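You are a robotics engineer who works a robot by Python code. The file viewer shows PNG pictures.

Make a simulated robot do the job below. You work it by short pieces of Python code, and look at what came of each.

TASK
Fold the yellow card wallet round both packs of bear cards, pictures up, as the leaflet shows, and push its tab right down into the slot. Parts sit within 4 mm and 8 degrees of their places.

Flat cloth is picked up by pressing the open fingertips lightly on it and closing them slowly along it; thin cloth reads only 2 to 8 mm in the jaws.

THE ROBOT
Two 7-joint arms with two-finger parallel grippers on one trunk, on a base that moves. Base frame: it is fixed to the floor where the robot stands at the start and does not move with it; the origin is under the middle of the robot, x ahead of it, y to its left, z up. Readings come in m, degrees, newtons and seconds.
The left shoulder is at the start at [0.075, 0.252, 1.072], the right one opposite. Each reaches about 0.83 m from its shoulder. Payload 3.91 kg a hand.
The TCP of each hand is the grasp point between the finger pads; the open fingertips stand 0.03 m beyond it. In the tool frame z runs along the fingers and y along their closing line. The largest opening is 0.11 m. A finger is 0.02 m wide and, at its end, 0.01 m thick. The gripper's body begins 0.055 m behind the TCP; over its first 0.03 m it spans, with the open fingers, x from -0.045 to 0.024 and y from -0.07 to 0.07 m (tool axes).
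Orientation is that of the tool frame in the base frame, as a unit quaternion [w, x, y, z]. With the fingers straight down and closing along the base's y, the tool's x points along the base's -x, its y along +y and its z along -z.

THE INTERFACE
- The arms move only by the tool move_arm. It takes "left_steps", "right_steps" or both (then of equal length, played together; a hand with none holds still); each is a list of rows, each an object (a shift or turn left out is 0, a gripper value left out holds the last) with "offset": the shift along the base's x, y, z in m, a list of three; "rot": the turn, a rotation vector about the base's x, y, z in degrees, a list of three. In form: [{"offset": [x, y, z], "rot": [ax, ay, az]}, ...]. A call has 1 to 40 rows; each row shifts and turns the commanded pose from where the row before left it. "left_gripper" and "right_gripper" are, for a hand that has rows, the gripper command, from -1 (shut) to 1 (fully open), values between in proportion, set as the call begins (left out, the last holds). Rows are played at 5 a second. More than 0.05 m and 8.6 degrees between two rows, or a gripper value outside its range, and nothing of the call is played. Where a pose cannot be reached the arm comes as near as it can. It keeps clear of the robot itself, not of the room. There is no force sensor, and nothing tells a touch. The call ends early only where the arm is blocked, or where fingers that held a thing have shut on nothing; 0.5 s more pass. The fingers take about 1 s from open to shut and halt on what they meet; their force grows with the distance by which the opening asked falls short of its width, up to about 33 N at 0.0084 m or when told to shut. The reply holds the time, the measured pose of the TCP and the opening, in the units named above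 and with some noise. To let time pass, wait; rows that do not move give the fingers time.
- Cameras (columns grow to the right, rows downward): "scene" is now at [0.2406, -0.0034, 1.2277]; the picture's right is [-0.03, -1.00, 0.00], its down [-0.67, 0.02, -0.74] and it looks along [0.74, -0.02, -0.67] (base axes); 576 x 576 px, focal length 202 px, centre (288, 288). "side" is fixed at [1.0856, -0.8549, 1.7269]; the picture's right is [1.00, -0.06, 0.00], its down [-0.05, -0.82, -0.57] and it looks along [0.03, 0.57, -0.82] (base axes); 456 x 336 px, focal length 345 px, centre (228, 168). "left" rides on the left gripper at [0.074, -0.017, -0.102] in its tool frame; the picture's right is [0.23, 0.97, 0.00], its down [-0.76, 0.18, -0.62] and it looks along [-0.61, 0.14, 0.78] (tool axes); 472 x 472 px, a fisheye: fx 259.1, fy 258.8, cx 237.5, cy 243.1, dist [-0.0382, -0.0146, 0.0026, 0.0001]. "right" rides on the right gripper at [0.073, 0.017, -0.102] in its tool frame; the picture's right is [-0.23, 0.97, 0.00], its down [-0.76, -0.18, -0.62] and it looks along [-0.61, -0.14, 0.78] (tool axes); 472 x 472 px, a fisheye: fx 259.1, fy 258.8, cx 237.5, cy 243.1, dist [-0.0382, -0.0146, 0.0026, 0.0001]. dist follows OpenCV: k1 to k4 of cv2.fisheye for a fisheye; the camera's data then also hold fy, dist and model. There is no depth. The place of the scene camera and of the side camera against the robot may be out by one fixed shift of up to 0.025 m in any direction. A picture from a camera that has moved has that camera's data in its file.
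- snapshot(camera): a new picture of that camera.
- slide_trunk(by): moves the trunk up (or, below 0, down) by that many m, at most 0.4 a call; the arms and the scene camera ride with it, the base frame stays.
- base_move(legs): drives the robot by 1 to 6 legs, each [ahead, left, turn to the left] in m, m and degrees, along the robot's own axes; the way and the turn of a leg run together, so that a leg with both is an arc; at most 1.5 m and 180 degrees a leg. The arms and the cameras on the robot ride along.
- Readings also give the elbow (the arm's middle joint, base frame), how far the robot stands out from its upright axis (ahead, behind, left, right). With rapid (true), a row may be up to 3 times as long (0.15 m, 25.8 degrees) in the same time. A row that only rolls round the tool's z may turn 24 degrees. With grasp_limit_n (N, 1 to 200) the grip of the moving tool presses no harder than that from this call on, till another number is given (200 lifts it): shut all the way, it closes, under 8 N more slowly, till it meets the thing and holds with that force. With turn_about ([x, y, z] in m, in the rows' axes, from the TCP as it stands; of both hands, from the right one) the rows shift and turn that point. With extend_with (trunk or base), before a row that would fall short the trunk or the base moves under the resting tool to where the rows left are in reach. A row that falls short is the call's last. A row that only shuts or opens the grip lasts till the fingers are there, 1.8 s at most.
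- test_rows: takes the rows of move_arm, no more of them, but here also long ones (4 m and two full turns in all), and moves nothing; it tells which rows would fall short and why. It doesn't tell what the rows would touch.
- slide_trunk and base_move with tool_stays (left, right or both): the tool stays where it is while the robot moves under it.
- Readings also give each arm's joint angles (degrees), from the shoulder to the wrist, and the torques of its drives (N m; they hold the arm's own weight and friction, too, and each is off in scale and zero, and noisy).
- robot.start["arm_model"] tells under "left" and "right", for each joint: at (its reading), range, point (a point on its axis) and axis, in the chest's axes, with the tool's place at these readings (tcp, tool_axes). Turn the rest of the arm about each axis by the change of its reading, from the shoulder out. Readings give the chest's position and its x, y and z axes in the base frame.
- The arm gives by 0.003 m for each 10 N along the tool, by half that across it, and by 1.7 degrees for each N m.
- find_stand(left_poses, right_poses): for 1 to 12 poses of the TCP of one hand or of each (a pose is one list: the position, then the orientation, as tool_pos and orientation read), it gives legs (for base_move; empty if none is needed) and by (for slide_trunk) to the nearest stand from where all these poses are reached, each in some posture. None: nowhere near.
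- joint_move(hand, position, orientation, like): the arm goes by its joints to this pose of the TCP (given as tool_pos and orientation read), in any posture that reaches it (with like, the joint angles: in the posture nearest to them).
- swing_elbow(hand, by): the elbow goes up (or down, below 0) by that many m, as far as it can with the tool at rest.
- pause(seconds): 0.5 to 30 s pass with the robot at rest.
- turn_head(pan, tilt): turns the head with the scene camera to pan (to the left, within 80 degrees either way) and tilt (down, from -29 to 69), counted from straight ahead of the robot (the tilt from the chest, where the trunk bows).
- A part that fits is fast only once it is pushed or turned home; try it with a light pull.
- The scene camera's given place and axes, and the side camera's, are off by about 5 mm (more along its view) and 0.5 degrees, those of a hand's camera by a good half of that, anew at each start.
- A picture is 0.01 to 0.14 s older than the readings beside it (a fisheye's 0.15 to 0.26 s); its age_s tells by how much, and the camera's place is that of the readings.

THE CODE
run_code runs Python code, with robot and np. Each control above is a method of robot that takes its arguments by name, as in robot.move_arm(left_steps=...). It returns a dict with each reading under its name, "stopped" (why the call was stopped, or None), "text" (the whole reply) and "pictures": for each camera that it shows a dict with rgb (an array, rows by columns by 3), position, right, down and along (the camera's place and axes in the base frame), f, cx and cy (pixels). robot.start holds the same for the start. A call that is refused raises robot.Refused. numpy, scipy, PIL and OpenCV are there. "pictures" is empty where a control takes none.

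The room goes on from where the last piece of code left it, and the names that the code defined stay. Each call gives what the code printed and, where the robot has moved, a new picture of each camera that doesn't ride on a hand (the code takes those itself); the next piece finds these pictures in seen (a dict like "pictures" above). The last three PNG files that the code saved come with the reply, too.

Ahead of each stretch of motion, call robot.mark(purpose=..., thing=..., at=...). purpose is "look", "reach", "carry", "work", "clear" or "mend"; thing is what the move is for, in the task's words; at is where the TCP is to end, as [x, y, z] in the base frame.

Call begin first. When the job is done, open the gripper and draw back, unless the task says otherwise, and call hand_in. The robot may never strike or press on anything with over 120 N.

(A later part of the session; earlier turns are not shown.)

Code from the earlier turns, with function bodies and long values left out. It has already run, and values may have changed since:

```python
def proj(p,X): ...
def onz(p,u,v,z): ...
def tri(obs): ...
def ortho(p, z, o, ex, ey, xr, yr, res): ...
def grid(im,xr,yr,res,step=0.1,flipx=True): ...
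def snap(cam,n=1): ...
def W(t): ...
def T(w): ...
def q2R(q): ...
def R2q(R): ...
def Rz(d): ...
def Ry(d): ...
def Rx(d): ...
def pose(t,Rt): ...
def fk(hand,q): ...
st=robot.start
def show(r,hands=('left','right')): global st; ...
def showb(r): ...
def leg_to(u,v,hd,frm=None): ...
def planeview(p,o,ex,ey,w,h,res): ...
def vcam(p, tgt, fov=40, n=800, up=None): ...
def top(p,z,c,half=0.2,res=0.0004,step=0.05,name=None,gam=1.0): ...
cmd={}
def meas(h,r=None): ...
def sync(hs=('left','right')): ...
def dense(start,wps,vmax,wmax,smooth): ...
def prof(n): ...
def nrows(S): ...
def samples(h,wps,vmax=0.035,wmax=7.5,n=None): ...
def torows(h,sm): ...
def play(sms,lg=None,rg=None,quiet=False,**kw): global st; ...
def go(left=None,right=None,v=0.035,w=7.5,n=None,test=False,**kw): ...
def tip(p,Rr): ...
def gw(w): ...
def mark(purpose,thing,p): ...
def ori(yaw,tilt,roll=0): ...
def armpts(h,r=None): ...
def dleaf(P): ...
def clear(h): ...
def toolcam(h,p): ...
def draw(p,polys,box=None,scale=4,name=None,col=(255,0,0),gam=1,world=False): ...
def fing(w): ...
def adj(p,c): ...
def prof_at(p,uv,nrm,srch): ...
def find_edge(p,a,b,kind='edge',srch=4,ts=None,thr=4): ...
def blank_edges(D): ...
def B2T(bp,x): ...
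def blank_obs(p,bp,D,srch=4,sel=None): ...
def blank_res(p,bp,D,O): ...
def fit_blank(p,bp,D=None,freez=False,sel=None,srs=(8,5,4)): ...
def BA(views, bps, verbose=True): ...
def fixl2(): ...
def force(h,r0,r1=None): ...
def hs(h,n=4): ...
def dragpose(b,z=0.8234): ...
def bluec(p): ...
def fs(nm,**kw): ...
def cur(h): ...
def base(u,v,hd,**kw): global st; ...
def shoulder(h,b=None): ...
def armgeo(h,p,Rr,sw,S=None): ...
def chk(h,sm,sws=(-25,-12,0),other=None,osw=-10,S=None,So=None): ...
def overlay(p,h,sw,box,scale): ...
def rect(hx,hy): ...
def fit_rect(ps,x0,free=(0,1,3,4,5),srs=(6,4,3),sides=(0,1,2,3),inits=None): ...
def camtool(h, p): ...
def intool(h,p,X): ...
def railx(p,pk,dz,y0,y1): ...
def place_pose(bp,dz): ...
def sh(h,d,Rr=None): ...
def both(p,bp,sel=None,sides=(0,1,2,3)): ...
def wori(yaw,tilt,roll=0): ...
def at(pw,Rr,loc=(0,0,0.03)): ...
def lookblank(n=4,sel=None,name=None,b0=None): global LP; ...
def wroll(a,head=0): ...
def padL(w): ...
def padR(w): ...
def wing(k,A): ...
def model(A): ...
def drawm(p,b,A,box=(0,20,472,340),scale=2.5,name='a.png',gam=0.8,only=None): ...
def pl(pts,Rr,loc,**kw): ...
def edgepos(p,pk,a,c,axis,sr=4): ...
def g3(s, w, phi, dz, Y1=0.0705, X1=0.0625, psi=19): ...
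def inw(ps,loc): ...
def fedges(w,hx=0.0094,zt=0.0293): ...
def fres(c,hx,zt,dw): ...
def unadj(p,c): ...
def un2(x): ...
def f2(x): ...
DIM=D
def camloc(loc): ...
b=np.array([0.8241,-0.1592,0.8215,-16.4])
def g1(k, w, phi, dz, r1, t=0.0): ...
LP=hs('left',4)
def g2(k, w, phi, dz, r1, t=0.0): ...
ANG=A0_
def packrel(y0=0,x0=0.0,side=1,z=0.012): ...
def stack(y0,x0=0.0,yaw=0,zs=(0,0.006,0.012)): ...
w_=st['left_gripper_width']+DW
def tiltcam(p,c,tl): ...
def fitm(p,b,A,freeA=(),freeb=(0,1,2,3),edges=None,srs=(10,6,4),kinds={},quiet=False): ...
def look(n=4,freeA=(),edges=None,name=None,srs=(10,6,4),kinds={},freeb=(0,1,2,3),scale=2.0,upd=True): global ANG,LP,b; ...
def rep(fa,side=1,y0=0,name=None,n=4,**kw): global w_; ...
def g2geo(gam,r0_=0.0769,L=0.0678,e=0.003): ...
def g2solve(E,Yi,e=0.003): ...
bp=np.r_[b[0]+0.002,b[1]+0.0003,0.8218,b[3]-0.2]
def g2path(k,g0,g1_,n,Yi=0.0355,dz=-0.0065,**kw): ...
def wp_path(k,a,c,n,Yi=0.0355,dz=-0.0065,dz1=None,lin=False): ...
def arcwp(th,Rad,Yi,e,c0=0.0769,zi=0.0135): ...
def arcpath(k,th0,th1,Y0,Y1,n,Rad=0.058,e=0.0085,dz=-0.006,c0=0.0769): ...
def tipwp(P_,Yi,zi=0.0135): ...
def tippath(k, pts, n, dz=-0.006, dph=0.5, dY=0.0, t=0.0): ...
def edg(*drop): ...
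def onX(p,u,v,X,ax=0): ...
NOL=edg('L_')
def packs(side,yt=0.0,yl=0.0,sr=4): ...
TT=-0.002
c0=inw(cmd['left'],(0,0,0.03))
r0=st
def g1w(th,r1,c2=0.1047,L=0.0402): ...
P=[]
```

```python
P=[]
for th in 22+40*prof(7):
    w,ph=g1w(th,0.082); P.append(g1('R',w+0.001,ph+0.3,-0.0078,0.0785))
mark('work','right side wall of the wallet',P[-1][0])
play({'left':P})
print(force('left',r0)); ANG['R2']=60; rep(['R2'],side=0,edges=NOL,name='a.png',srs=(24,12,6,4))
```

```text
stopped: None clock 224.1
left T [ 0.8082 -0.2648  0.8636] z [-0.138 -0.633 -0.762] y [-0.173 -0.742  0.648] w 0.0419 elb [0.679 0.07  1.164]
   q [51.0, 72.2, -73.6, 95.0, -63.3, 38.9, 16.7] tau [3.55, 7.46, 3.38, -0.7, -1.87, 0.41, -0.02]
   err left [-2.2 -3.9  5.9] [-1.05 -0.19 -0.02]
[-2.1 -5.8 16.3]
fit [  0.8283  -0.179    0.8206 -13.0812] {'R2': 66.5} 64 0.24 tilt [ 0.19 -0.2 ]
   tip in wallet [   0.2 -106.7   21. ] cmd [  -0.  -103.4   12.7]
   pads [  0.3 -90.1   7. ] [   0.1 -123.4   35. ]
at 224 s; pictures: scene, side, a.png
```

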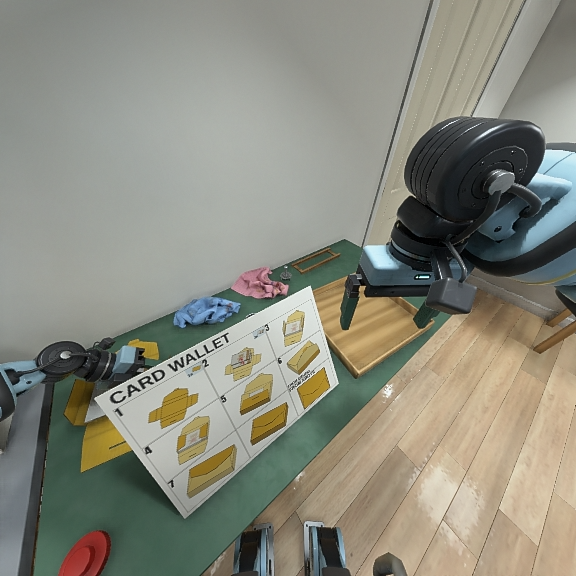

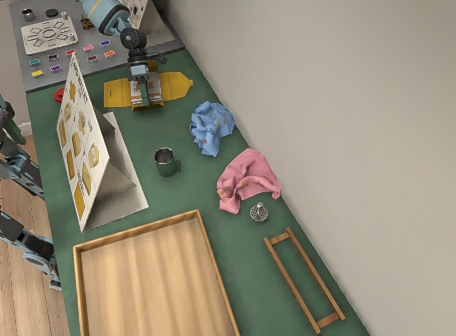

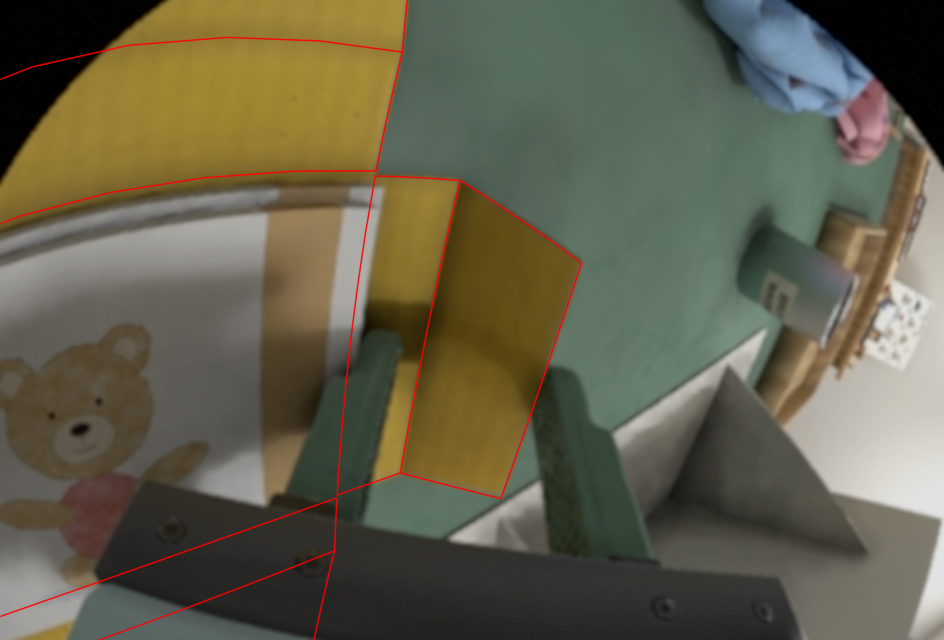

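```python
P0=g2('R',0.1113,-4,-0.007,0.0345)
mark('reach','right side wall of the wallet',P0[0])
play({'left':[g1('R',0.047,ph,dz,r) for ph,dz,r in((37,-0.004,0.080),(33,0.003,0.082),(27,0.014,0.082),(20,0.023,0.079))]},lg=gw(0.046),grasp_limit_n=200,quiet=True)
go(left=[g2('R',0.1113,8,0.013,0.044),g2('R',0.1113,-2,0.008,0.036),g2('R',0.1113,-4,0.002,0.0345),P0],n=7,lg=1)
print(force('left',r0)); ANG['R2']=33
rep(['R1','R2'],side=0,edges=NOL,name='a.png',srs=(24,12,6,4)); packs(-1,0.002,-0.0015)
```

```text
stopped: None clock 227.1
left T [ 0.8061 -0.2706  0.8586] z [ 0.024  0.099 -0.995] y [-0.214 -0.972 -0.102] w 0.1101 elb [ 0.724 -0.011  1.156]
   q [70.7, 58.2, -87.8, 100.5, -111.9, 76.5, 67.9] tau [6.94, 2.25, 5.12, 1.47, -0.22, -1.63, -0.02]
   err left [-2.6 -2.2  5.8] [ 1.79 -0.53  0.34]
[-3.2  4.1 21.1]
fit [  0.8274  -0.1751   0.8229 -12.8645] {'R1': -1.5, 'R2': 32.1} 96 0.13 tilt [-0.92 -0.39]
   tip in wallet [ -0.4 -93.6   8.8] cmd [ -0.  -90.    1.1]
   pads [ -0.8 -38.   13.6] [   0.1 -149.3    4. ]
   top Y [np.float64(3.5), np.float64(2.7)] lower Y [np.float64(-1.2), np.float64(-2.3)]
at 227 s; pictures: scene, side, a.png
```

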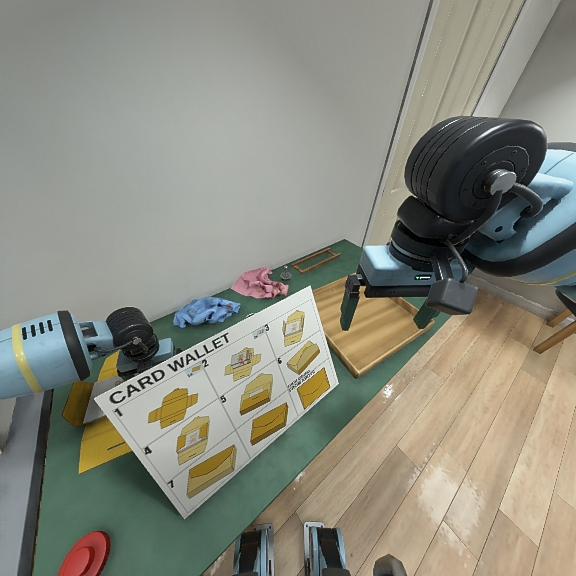

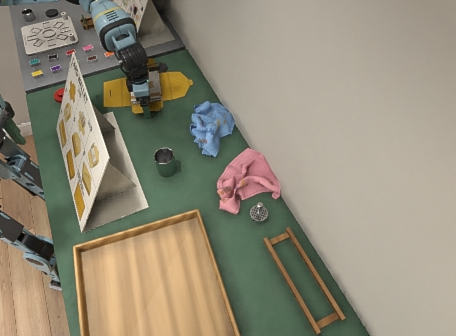

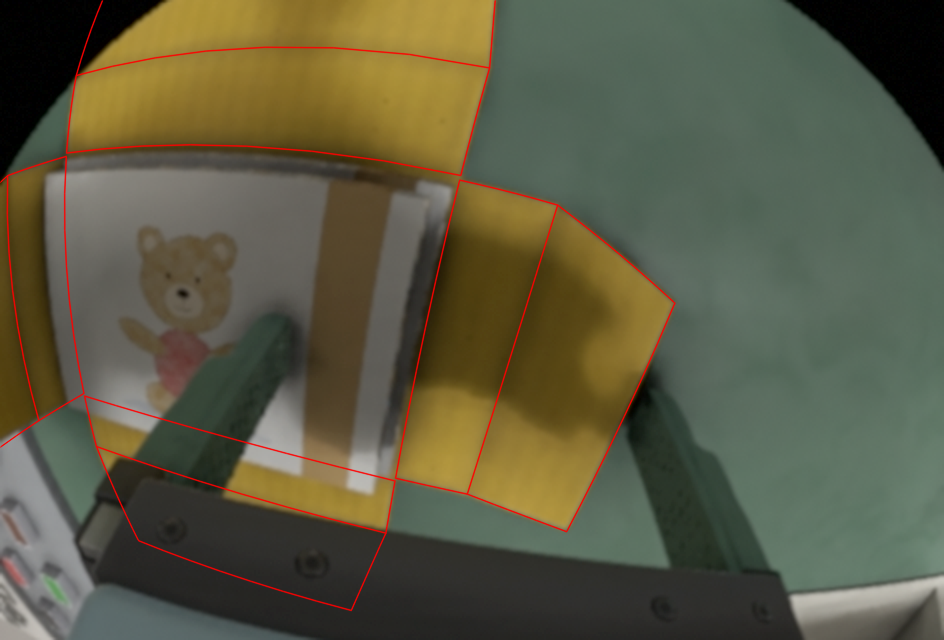

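```python
bp[:]=[0.8290,-0.1755,0.8218,-12.8]
play({'left':[g2('R',0.1113,ph,dz,Y) for ph,dz,Y in((-4.5,0.002,0.0375),(-5,0.005,0.035),(-5,0.005,0.0305),(-4.5,0.001,0.030),(-4,-0.007,0.0305))]},quiet=True)
rep(['R2'],side=0,edges=NOL,srs=(10,6,4),n=2)
Yi=-camloc((0,-w_/2,0.03))[1]; dY=(30.5-Yi)/1000; print(Yi,dY)
mark('work','right side wall of the wallet',g2('R',0.08,-5,-0.007,0.031)[0])
P,w=tippath('R',[(Yi+111,4,Yi),(126,4,Yi)],7,dY=dY,dph=1.2,dz=-0.007)
play({'left':P},lg=gw(w-0.0012),grasp_limit_n=7,quiet=True)
P,w=tippath('R',[(126,4,Yi),(110.5,5,Yi)],7,dY=dY,dph=1.2,dz=-0.007)
play({'left':P},lg=gw(w-0.0012))
print(force('left',r0)); ANG['R1']=10; ANG['R2']=67
rep(['R1','R2'],side=0,edges=NOL,name='a.png',srs=(20,12,6,4)); packs(-1,0.002,-0.0015)
```

```text
fit [  0.8274  -0.1756   0.8225 -12.6593] {'R2': 32.3} 96 0.09 tilt [-0.07 -0.13]
   tip in wallet [ -0.7 -85.4   8.3] cmd [ -0.  -86.    1.1]
   pads [ -1.1 -29.8  13.6] [  -0.4 -141.     3.1]
29.8 0.0006999999999999993
stopped: None clock 231.8
left T [ 0.8115 -0.2492  0.861 ] z [ 0.029  0.102 -0.994] y [-0.211 -0.972 -0.106] w 0.0803 elb [0.719 0.002 1.164]
   q [71.2, 61.1, -89.3, 101.3, -111.6, 75.0, 66.3] tau [4.95, 3.16, 4.79, 0.54, -0.12, -1.26, -0.05]
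   err left [-1.2 -2.1  7.7] [ 1.14 -0.64  0.49]
[-3.3  1.9 23.5]
fit [  0.8279  -0.1758   0.8223 -12.8825] {'R1': 10.9, 'R2': 67.0} 76 0.07 tilt [-0.01 -0.22]
   tip in wallet [ -0.3 -71.6   9.4] cmd [  0.  -70.9   1.6]
   pads [ -0.7 -30.8  13.8] [   0.1 -112.3    5.1]
   top Y [np.float64(2.3), np.float64(1.8)] lower Y [np.float64(-1.9), np.float64(-2.4)]
at 232 s; pictures: scene, side, a.png
```

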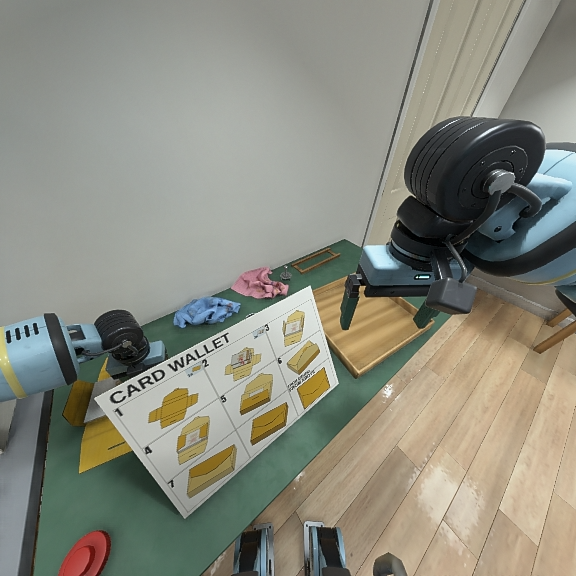

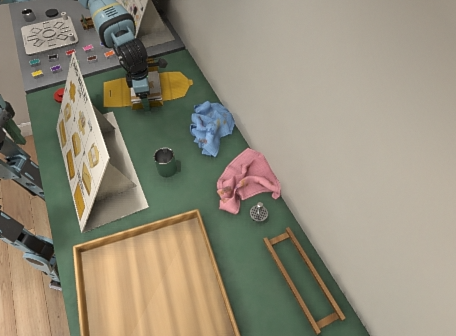

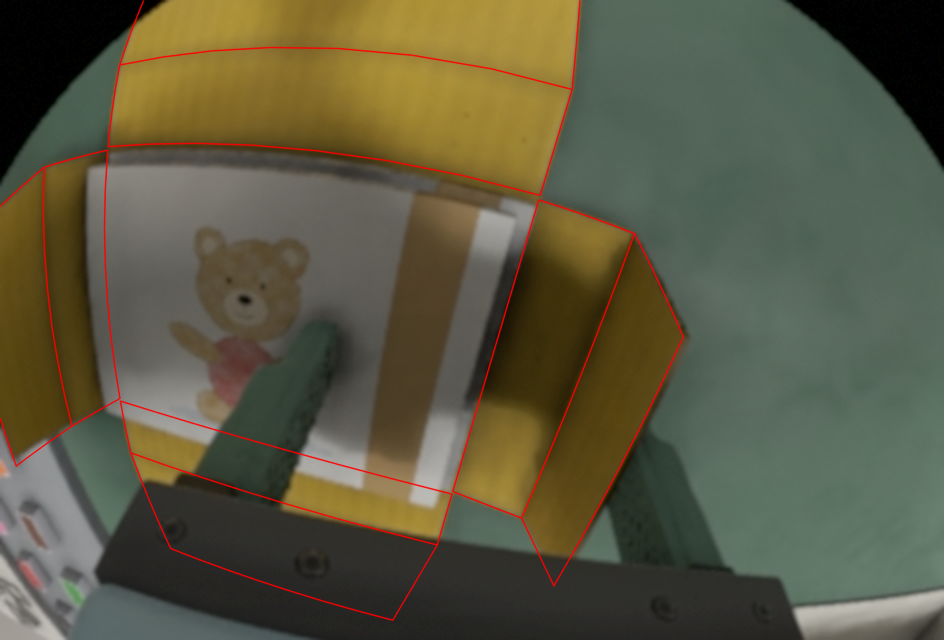

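```python
P,w=tippath('R',[(111,5,30.5),(107.5,9.5,30.3),(102.5,16,30),(93,22.3,29)],9,dY=0,dph=1.4,dz=-0.007)
mark('work','right side wall of the wallet',P[-1][0])
play({'left':P},lg=gw(w-0.0012),grasp_limit_n=7.5)
ANG['R1']=60; ANG['R2']=37
KR={'R_tip':'edge','R_fp':'edge'}
rep(['R1','R2'],side=0,edges=edg('L_','R_c1','R_wm','R_fm'),name='b.png',srs=(16,10,6,4),n=2)
P,w=tippath('R',[(93,22.3,29),(84,23,28.5),(76,22.3,28)],8,dY=0,dph=1.4,dz=-0.007)
play({'left':P},lg=gw(w-0.0012))
print(force('left',r0)); ANG['R1']=97; ANG['R2']=35
rep([],side=0,edges=edg('L_','R_'),name='a.png',srs=(12,6,4)); packs(1,0.004,-0.0015)
```

```text
stopped: None clock 233.9
left T [ 0.815  -0.2356  0.8702] z [-0.027 -0.127 -0.991] y [-0.217 -0.967  0.13 ] w 0.0627 elb [0.7   0.047 1.177]
   q [68.0, 69.4, -85.7, 102.8, -102.6, 62.0, 56.0] tau [2.28, 6.53, 2.49, -0.85, -1.33, 1.0, -0.03]
   err left [-1.4 -4.9  7.7] [ 0.66 -0.26  0.17]
fit [  0.8268  -0.1725   0.8268 -13.1083] {'R1': 51.6, 'R2': 43.9} 57 0.17 tilt [6.87 0.85]
   tip in wallet [  0.7 -69.7   6.9] cmd [ -0.  -60.9  11. ]
   pads [  0.6 -37.5   6.6] [   0.9 -101.8    7.2]
stopped: None clock 235.6
left T [ 0.8165 -0.2252  0.871 ] z [-0.033 -0.173 -0.984] y [-0.217 -0.96   0.176] w 0.0458 elb [0.693 0.057 1.181]
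   q [66.9, 71.6, -85.1, 102.6, -100.0, 59.0, 52.7] tau [2.71, 6.16, 3.21, -0.64, -1.05, 0.91, -0.1]
   err left [-2.1 -4.2  8.7] [-0.19 -0.33  0.1 ]
[-2.9 -4.  22.1]
fit [  0.8286  -0.1754   0.8222 -12.9748] {} 47 0.06 tilt [ 0.26 -0.05]
   tip in wallet [ -0.1 -55.9  19.6] cmd [ -0.  -51.9  11. ]
   pads [ -0.2 -32.5  15.6] [  0.  -79.2  23.6]
   top Y [np.float64(0.5), np.float64(3.6)] lower Y [np.float64(1.9), np.float64(1.6)]
at 236 s; pictures: scene, side, b.png, a.png
```

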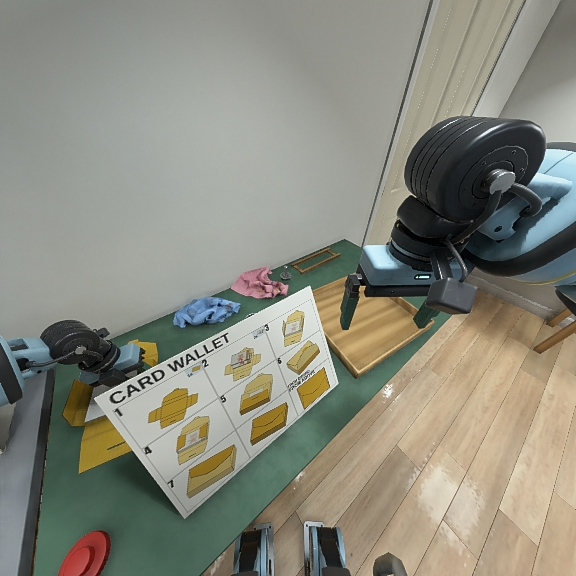

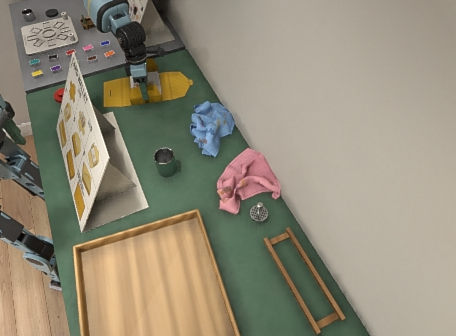

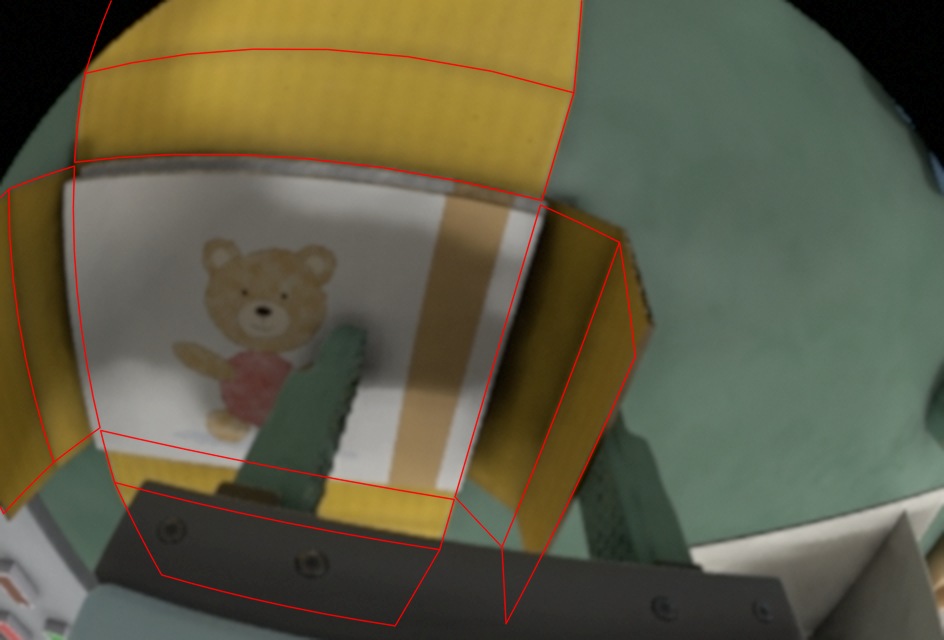

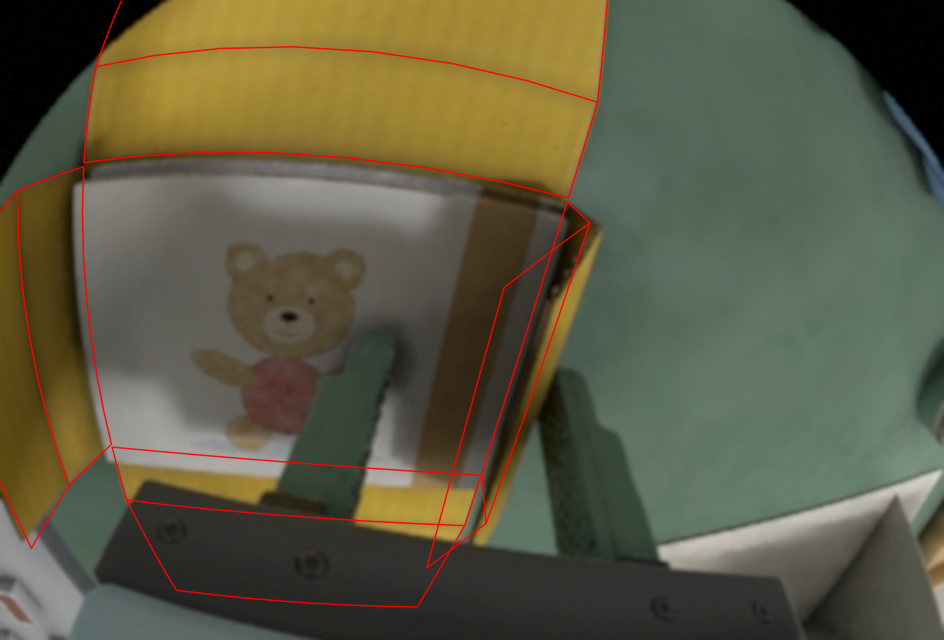

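```python
P=[g2('R',0.048-0.009*t,10.2-4*t,-0.007,0.028-0.0055*t) for t in (0.2,0.4,0.6,0.8,1,1)]
play({'left':P},lg=gw(0.0372),grasp_limit_n=7.9)
print(force('left',r0)); ANG['R1']=115; ANG['R2']=30
rep([],side=0,edges=edg('L_','R_'),name='a.png',srs=(12,6,4)); packs(1,0.004,-0.0015)
```

```text
stopped: None clock 236.9
left T [ 0.8183 -0.2176  0.8684] z [-0.022 -0.12  -0.992] y [-0.217 -0.968  0.122] w 0.0392 elb [0.696 0.054 1.182]
   q [67.3, 71.2, -85.4, 102.5, -102.1, 61.5, 54.0] tau [3.24, 6.51, 2.4, -0.72, -1.38, 1.49, 0.0]
   err left [-2.1 -4.5  8.6] [-0.87 -0.06  0.18]
[-2.9 -6.9 21.5]
fit [  0.8283  -0.1746   0.8214 -12.9415] {} 48 0.09 tilt [-0.34 -0.17]
   tip in wallet [ -0.2 -48.1  17.8] cmd [ -0.  -41.9   8.2]
   pads [ -0.3 -27.9  15.2] [ -0.1 -68.4  20.4]
   top Y [np.float64(3.7), np.float64(3.7)] lower Y [nan, np.float64(1.1)]
at 237 s; pictures: scene, side, a.png
```

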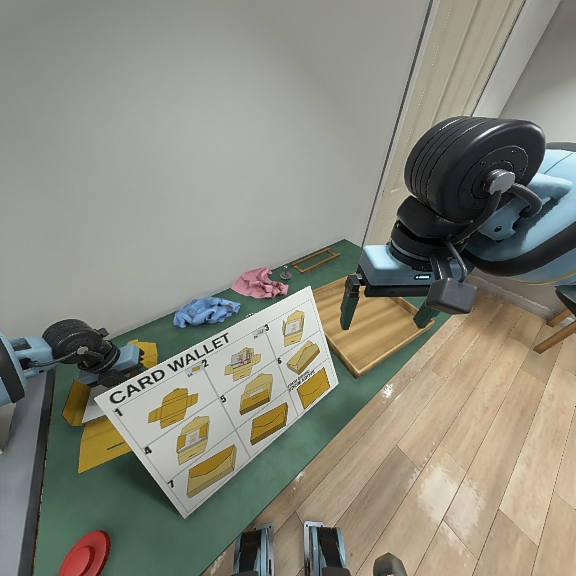

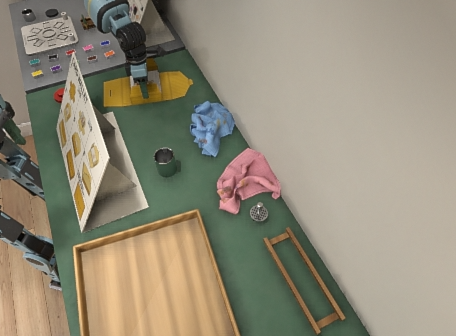

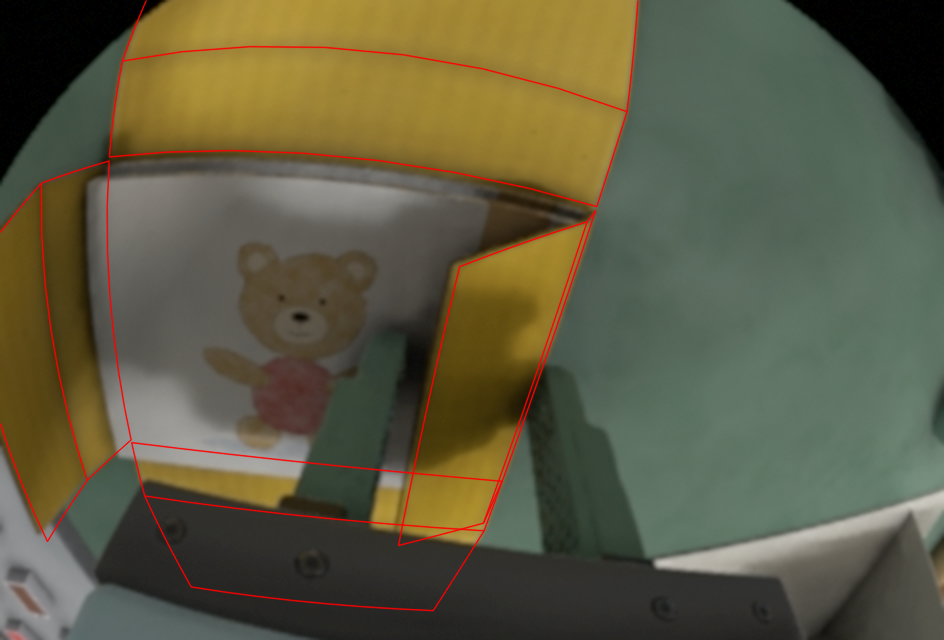

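```python
play({'left':[g2('R',0.039,5.8,-0.007,0.021),g2('R',0.039,5.5,-0.007,0.020)]})
print(force('left',r0)); ANG['R1']=120; ANG['R2']=30
rep(['R1'],side=0,edges=edg('L_','R_c','R_w','R_fm'),kinds={'R_tip':'edge','R_fp':'edge'},srs=(8,6,4)); packs(1,0.004,-0.0015)
def packsX(xt=0.0,xl=0.002,sr=4):
    f=lambda s,x0,z,y: round(1000*(edgepos(LP,b,[x0+s*0.0525,y,z],[x0+s*0.0525,y+0.025,z],0,sr)-s*0.0525),1)
    print('   top X near',[float(f(-1,xt,0.012,y)) for y in(-0.035,0.0,0.035)],'far',[float(f(1,xt,0.012,y)) for y in(-0.035,0.0,0.035)],'lower far foot',[float(f(1,xl,0.0,y)) for y in(-0.035,0.0,0.035)])
packsX(-0.001,0.003)
draw(LP,stack(0.005,0.0,zs=(0.012,))+stack(0.0,0.0,zs=(0,0.006,))+[B2T(b,np.array(model(ANG)['B_c1']))],(30,85,310,275),4,'a.png',gam=0.7)
draw(LP,[],(30,85,310,275),4,'b.png',gam=0.7)
```

```text
stopped: None clock 237.7
left T [ 0.8195 -0.217   0.8696] z [-0.021 -0.109 -0.994] y [-0.22  -0.969  0.11 ] w 0.0392 elb [0.693 0.054 1.181]
   q [67.4, 71.1, -85.5, 102.4, -102.4, 62.1, 54.1] tau [2.14, 7.01, 1.94, -1.61, -1.44, 1.75, -0.03]
   err left [-1.4 -5.9 10.1] [-0.87 -0.01  0.06]
[-3.2 -8.3 23.3]
fit [  0.8292  -0.174    0.8227 -12.9706] {'R1': 119.2} 69 0.08 tilt [ 0.13 -0.17]
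   tip in wallet [ -0.2 -47.3  17. ] cmd [  0.  -39.4   7.8]
   pads [ -0.3 -27.   14.8] [ -0.2 -67.6  19.2]
   top Y [np.float64(4.8), np.float64(4.8)] lower Y [nan, np.float64(1.2)]
   top X near [-1.1, -1.4, -1.6] far [-1.5, -1.5, -1.4] lower far foot [1.3, 1.4, 3.9]
at 238 s; pictures: scene, side, a.png, b.png
```

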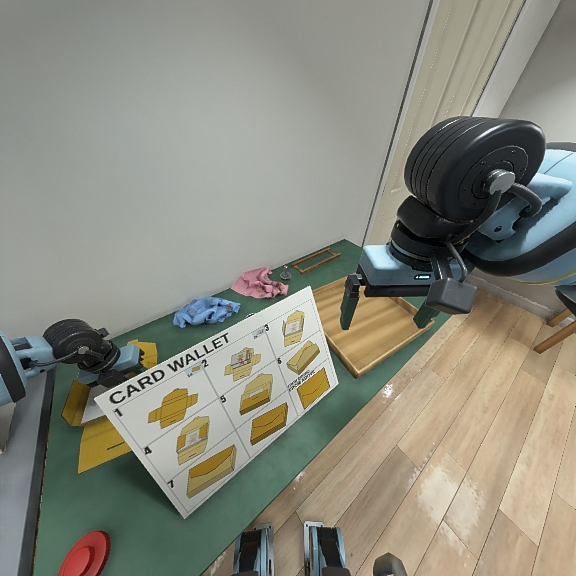

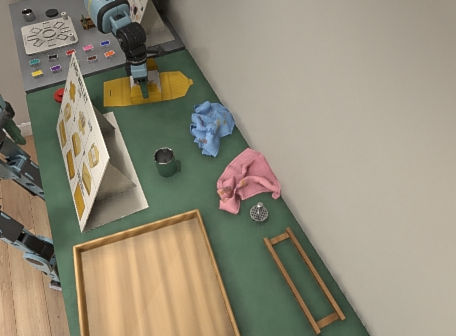

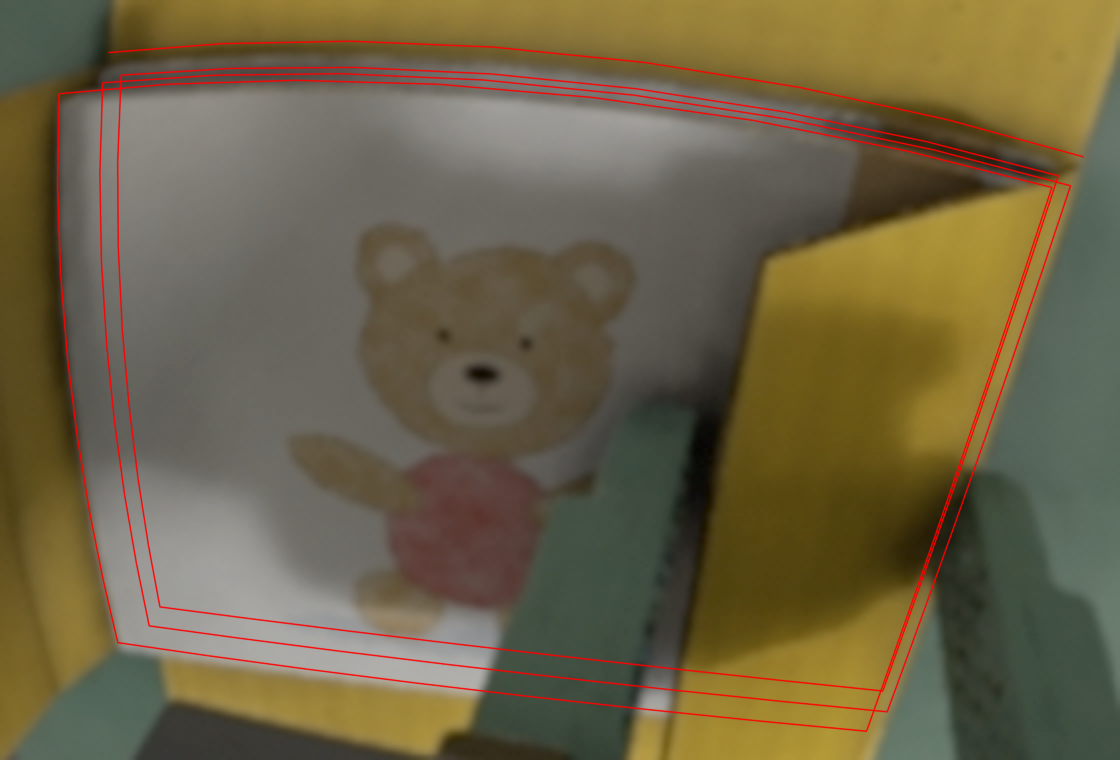

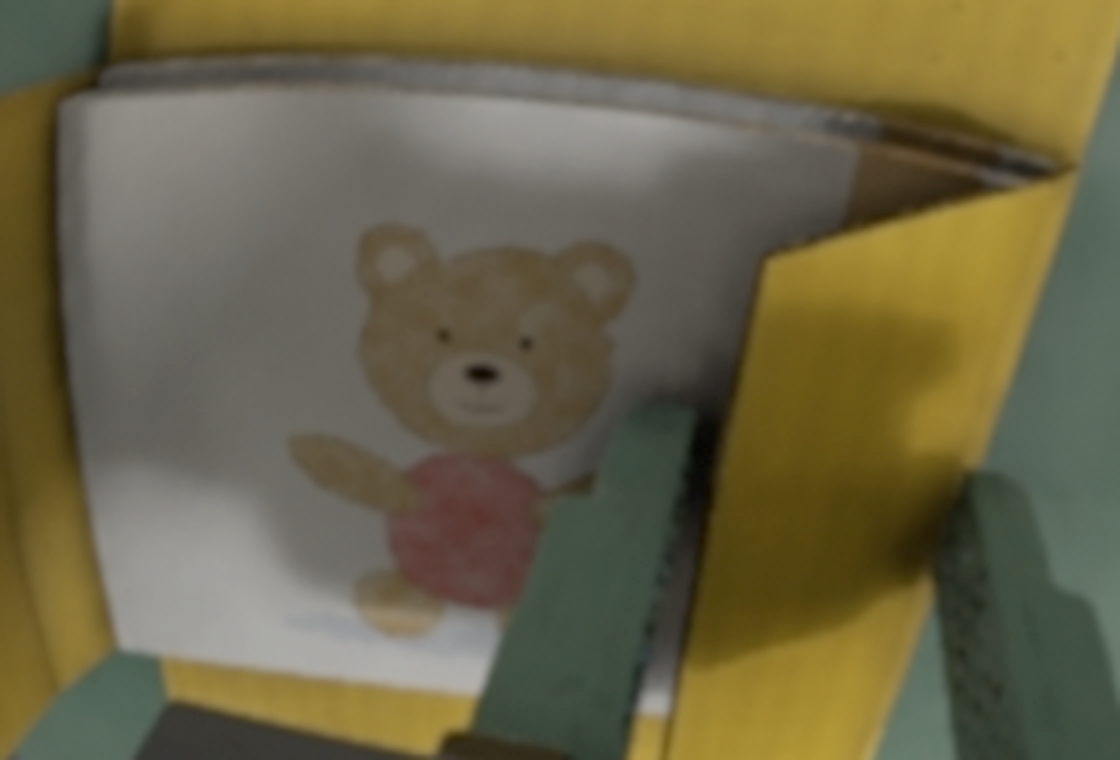

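```python
bp[:]=[0.8295,-0.1745,0.8218,-12.9]
mark('clear','right side wall of the wallet',g2('R',0.06,4,0.005,0.032)[0])
play({'left':[g2('R',0.0408,5.5,-0.0065,0.027),g2('R',0.0408,5.3,-0.006,0.033,0.0005)]},quiet=True)
play({'left':[g2('R',0.047,5,-0.006,0.0335,0.001),g2('R',0.0506,4.6,-0.006,0.0335,0.001)]},lg=gw(0.049),grasp_limit_n=12)
play({'left':[g2('R',0.057,4.3,-0.0055,0.033,0.0012),g2('R',0.0606,4,-0.005,0.033,0.0015)]},lg=gw(0.059))
print(force('left',r0)); ANG['R1']=68; ANG['R2']=30
rep([],side=0,edges=edg('L_','R_'),srs=(8,6,4),name='a.png'); packs(1,0.001,-0.0015); packsX(-0.001,0.002)
```

```text
stopped: None clock 239.4
left T [ 0.8175 -0.2268  0.8678] z [-0.01  -0.06  -0.998] y [-0.217 -0.974  0.06 ] w 0.0499 elb [0.702 0.044 1.178]
   q [68.1, 68.6, -85.7, 102.5, -105.3, 65.5, 57.8] tau [5.44, 1.37, 5.08, 2.22, 0.79, -1.33, 0.27]
   err left [-0.4  2.8  7.3] [ 1.07 -0.43  0.38]
stopped: None clock 240.1
left T [ 0.8168 -0.2319  0.8673] z [-0.006 -0.046 -0.999] y [-0.217 -0.975  0.046] w 0.0593 elb [0.705 0.036 1.174]
   q [68.4, 67.5, -85.8, 102.4, -106.0, 66.8, 59.1] tau [6.89, 1.19, 6.76, 2.33, 0.39, -1.72, 0.06]
   err left [-0.5  2.6  5.8] [ 1.25 -0.54  0.37]
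[-1.6  6.7 18.4]
fit [  0.8296  -0.1757   0.8222 -12.914 ] {} 46 0.06 tilt [ 0.07 -0.24]
   tip in wallet [  0.3 -59.9  15.5] cmd [  1.5 -63.2   9.8]
   pads [  0.1 -29.5  14.1] [  0.5 -90.4  16.9]
   top Y [np.float64(3.5), np.float64(3.6)] lower Y [nan, np.float64(1.6)]
   top X near [-0.8, -1.0, -1.3] far [-1.1, -0.9, -1.2] lower far foot [1.5, 2.3, 2.1]
at 240 s; pictures: scene, side, a.png
```

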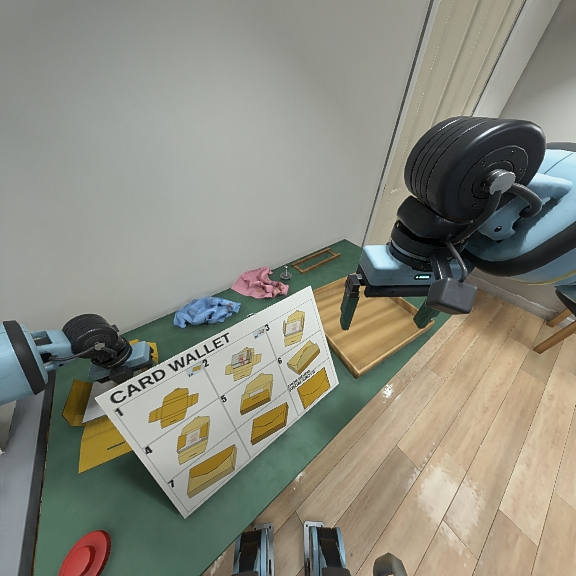

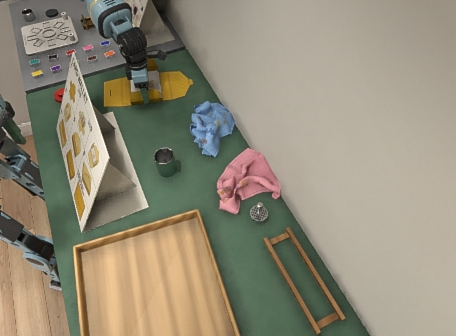

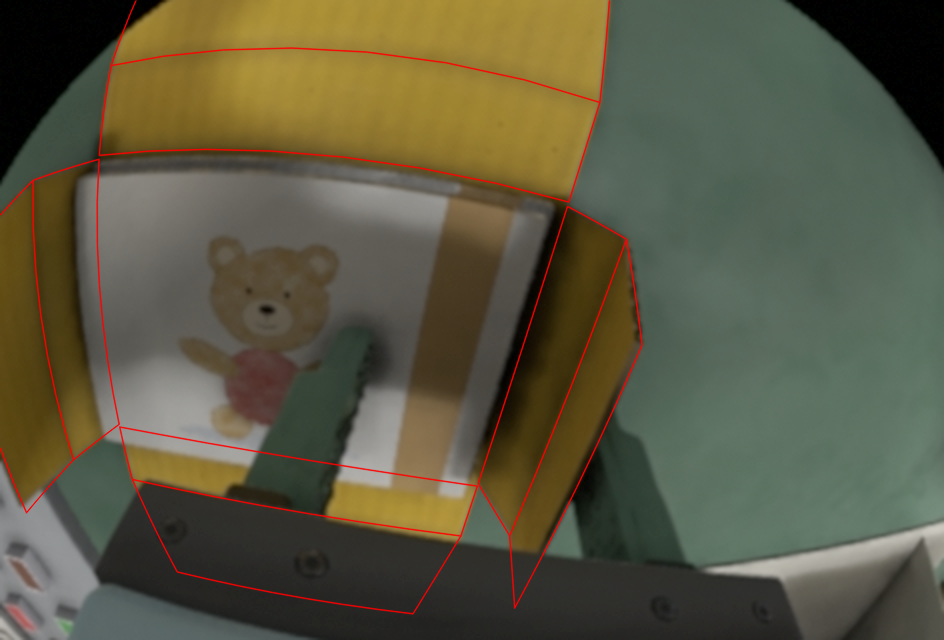

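```python
def surf(k,a1,a2,s,th=0.0017):
    r0_,w1={'L':(DIM['by'],DIM['sw']),'R':(DIM['by'],DIM['sw']),'F':(DIM['bx'],DIM['fw']),'B':(DIM['bx'],DIM['bw'])}[k]
    a=np.radians(a1); c=np.radians(a1+a2)
    return np.array([r0_+w1*np.cos(a)+s*np.cos(c)+th*np.sin(c),w1*np.sin(a)+s*np.sin(c)-th*np.cos(c)])
RZ={'L':0,'R':0,'F':-90,'B':-90}; SG={'L':1,'R':-1,'F':-1,'B':1}
def g4(k,w,phi,q,t=0.0):
    # outer finger's pad tip edge at q=(r,z); phi>0 leans the wrist inward
    rz=RZ[k]; s=SG[k]; Rr=Rz(bp[3]+rz)@Rx(s*phi)@ori(0,0)
    return at(Rz(rz)@[t,s*q[0],q[1]],Rr,(0,-s*w/2,0.0312))
bp[:]=[0.8298,-0.1752,0.8218,-12.9]
print(inw(g4('R',0.0606,4,(0.09,0.017)),(0,0.0303,0.0312)))
play({'left':[g2('R',0.0606,4,dz,0.0330,0.0015) for dz in(-0.003,-0.001,0.001,0.004,0.012)]},quiet=True)
rep([],side=0,edges=edg('L_','R_'),srs=(8,6,4),n=2); packs(1,0.001,-0.0015); packsX(-0.001,0.002)
seq=[(68,30,.033,9),(77,38,.031,12),(87,48,.029,12),(94,61,.027,8),(95,82,.023,1)]
wps=[g4('R',0.0606,6,(0.093,0.040)),g4('R',0.0606,8,(0.089,0.059))]+[g4('R',0.0606,ph,surf('R',a1,a2,s)) for a1,a2,s,ph in seq]
print([surf('R',a1,a2,s).round(4) for a1,a2,s,ph in seq])
mark('work','right side flap of the wallet',wps[-1][0])
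go(left=wps,n=13)
r1=st; ANG['R1']=97; ANG['R2']=80
rep(['R1','R2'],side=0,edges=edg('L_','R_c1','R_wm'),kinds={'R_tip':'edge','R_fp':'edge','R_c2':'yel','R_fm':'edge'},srs=(12,8,5),name='a.png'); packs(1,0.001,-0.0015)
```

```text
[  0. -90.  17.]
fit [  0.8282  -0.1741   0.8245 -13.0309] {} 55 0.06 tilt [ 0.13 -0.12]
   tip in wallet [ -0.4 -62.5  25.2] cmd [  1.5 -63.2  26.8]
   pads [ -0.6 -32.5  23.2] [ -0.2 -92.6  27.3]
   top Y [np.float64(1.0), np.float64(1.0)] lower Y [nan, nan]
   top X near [-1.3, -1.3, -1.3] far [-1.1, -0.6, -1.0] lower far foot [1.7, 2.3, 2.2]
[array([0.0844, 0.0587]), array([0.0716, 0.0559]), array([0.0591, 0.0494]), array([0.0513, 0.0407]), array([0.0516, 0.0306])]
stopped: None clock 244.4
left T [ 0.8223 -0.1954  0.883 ] z [-0.006 -0.019 -1.   ] y [-0.219 -0.976  0.02 ] w 0.0587 elb [0.693 0.063 1.187]
   q [67.7, 72.7, -83.8, 104.3, -104.9, 68.3, 55.3] tau [9.36, 4.14, 9.7, 2.68, -0.07, 0.1, 0.07]
   err left [-2.9  0.  -0. ] [-0.12  0.12  0.25]
fit [  0.8281  -0.1752   0.822  -12.9732] {'R1': 107.9, 'R2': 56.7} 110 0.09 tilt [-0.6  -0.46]
   tip in wallet [ -1.3 -21.2  30.7] cmd [  0.  -21.3  31.2]
   pads [-1.4  8.9 29.8] [ -1.2 -51.3  31.6]
   top Y [np.float64(1.6), np.float64(1.7)] lower Y [np.float64(-4.2), np.float64(0.7)]
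at 244 s; pictures: scene, side, a.png
```

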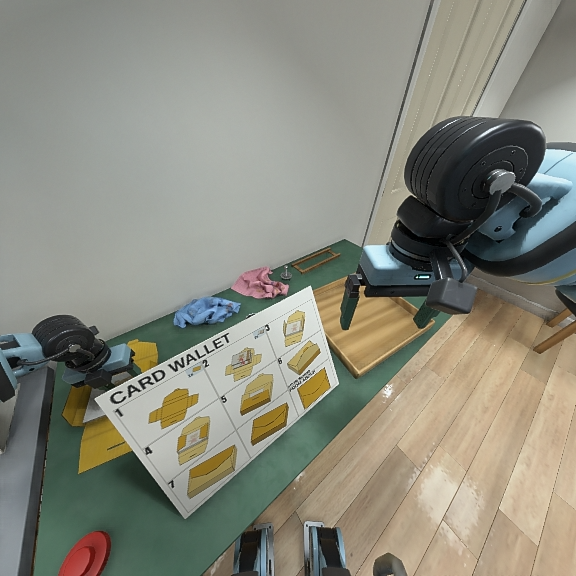

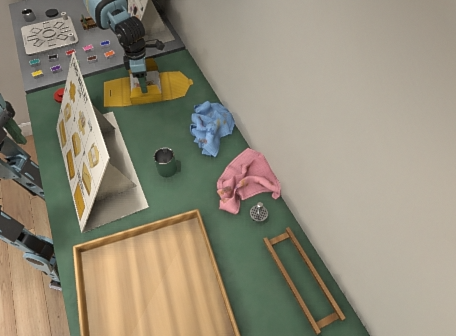

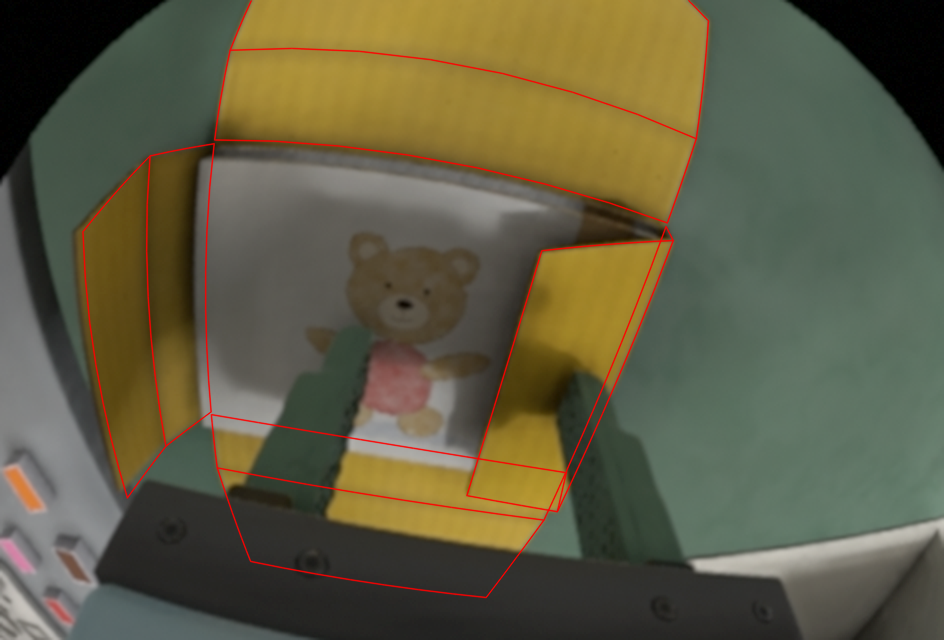

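```python
KRF={'R_tip':'edge','R_fp':'edge','R_c2':'yel','R_fm':'edge'}
P=[g4('R',0.0606,ph,q) for ph,q in((1,(0.0516,0.028)),(2,(0.052,0.0258)),(3,(0.0535,0.0245)),(4,(0.056,0.024)))]
play({'left':P})
print(force('left',r1)); ANG['R1']=100; ANG['R2']=88
rep(['R1','R2'],side=0,edges=edg('L_','R_c1','R_wm'),kinds=KRF,srs=(12,8,5),name='a.png'); packs(1,0.001,-0.0015)
```

```text
stopped: None clock 245.5
left T [ 0.8221 -0.1986  0.8758] z [-0.014 -0.067 -0.998] y [-0.218 -0.973  0.068] w 0.0585 elb [0.693 0.065 1.192]
   q [69.0, 73.1, -86.9, 103.5, -103.0, 63.9, 53.9] tau [8.02, 3.73, 9.22, 2.83, 0.46, -0.19, -0.01]
   err left [-2.4 -0.4  1. ] [ 0.08 -0.06  0.26]
[1.2 1.5 2.4]
fit [  0.8271  -0.1794   0.8227 -12.8252] {'R1': 113.7, 'R2': 70.2} 106 0.16 tilt [ 0.96 -0.01]
   tip in wallet [ -1.4 -21.2  23.1] cmd [ -0.  -25.7  23.1]
   pads [-1.4  8.8 21.6] [ -1.3 -51.2  24.7]
   top Y [np.float64(3.3), np.float64(3.3)] lower Y [np.float64(-3.8), np.float64(0.8)]
at 245 s; pictures: scene, side, a.png
```

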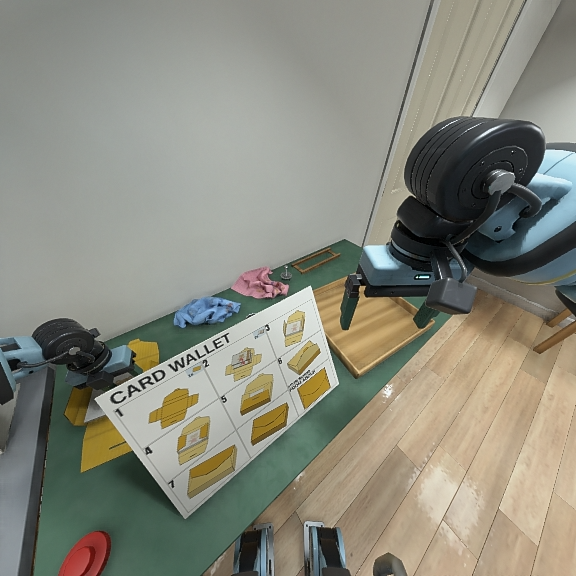

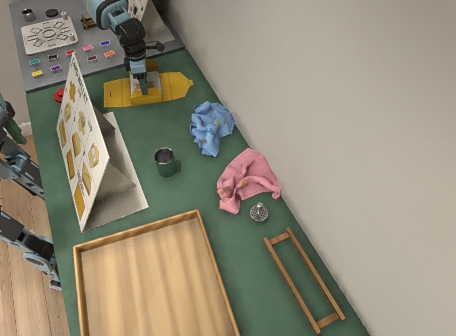

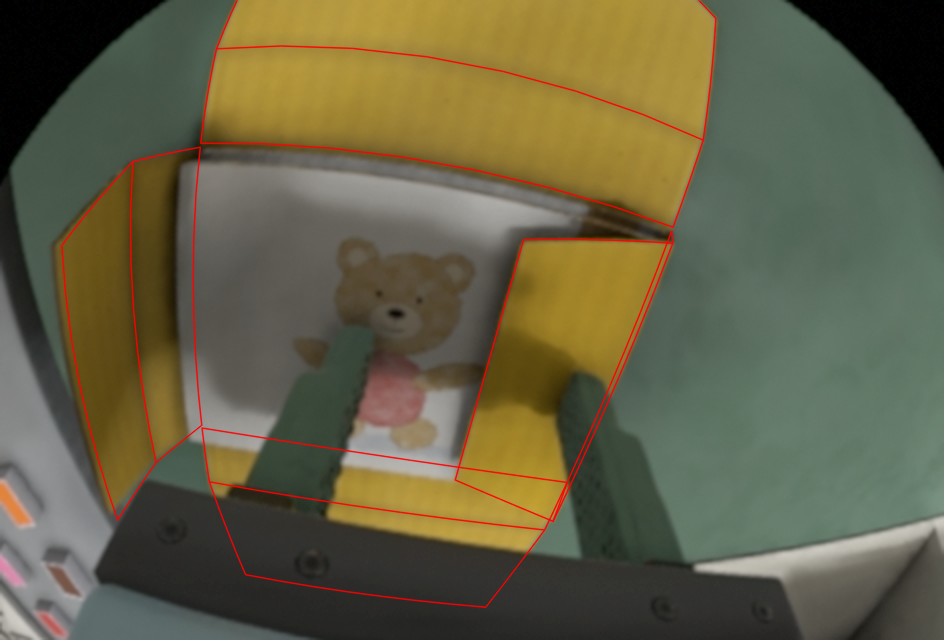

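```python
bp[:]=[0.8288,-0.1796,0.8218,-12.85]
P=[g2('R',0.0603,ph,dz,Y) for ph,dz,Y in((7,0.004,-0.0088),(9.5,-0.002,-0.0088),(10.5,-0.006,-0.008),(10.7,-0.006,-0.005),(10.7,-0.006,-0.002),(10.7,-0.006,-0.0005))]
mark('work','right side flap of the wallet',P[-1][0])
play({'left':P})
print(force('left',r1)); ANG['R1']=100; ANG['R2']=90
rep(['R1','R2'],side=0,edges=edg('L_','R_c1','R_wm'),kinds=KRF,srs=(12,8,5),name='a.png'); packs(1,0.001,-0.0015)
```

```text
stopped: None clock 247.0
left T [ 0.8227 -0.2     0.8723] z [-0.03  -0.153 -0.988] y [-0.214 -0.964  0.156] w 0.0594 elb [0.687 0.069 1.19 ]
   q [67.1, 74.3, -85.9, 102.1, -98.6, 58.6, 49.5] tau [4.45, 0.6, 5.08, 2.67, 0.84, -1.97, 0.06]
   err left [-0.8  2.5  7.6] [ 1.62 -0.58  0.36]
[-1.1 10.1 20. ]
fit [  0.8281  -0.1838   0.8225 -12.9058] {'R1': 115.7, 'R2': 66.9} 100 0.14 tilt [ 0.27 -0.2 ]
   tip in wallet [ -1.2 -20.7  20. ] cmd [  0.  -29.1  13.5]
   pads [-1.3  9.5 15.3] [ -1.  -50.8  24.8]
   top Y [np.float64(3.4), np.float64(3.3)] lower Y [np.float64(-3.9), np.float64(-1.2)]
at 247 s; pictures: scene, side, a.png
```

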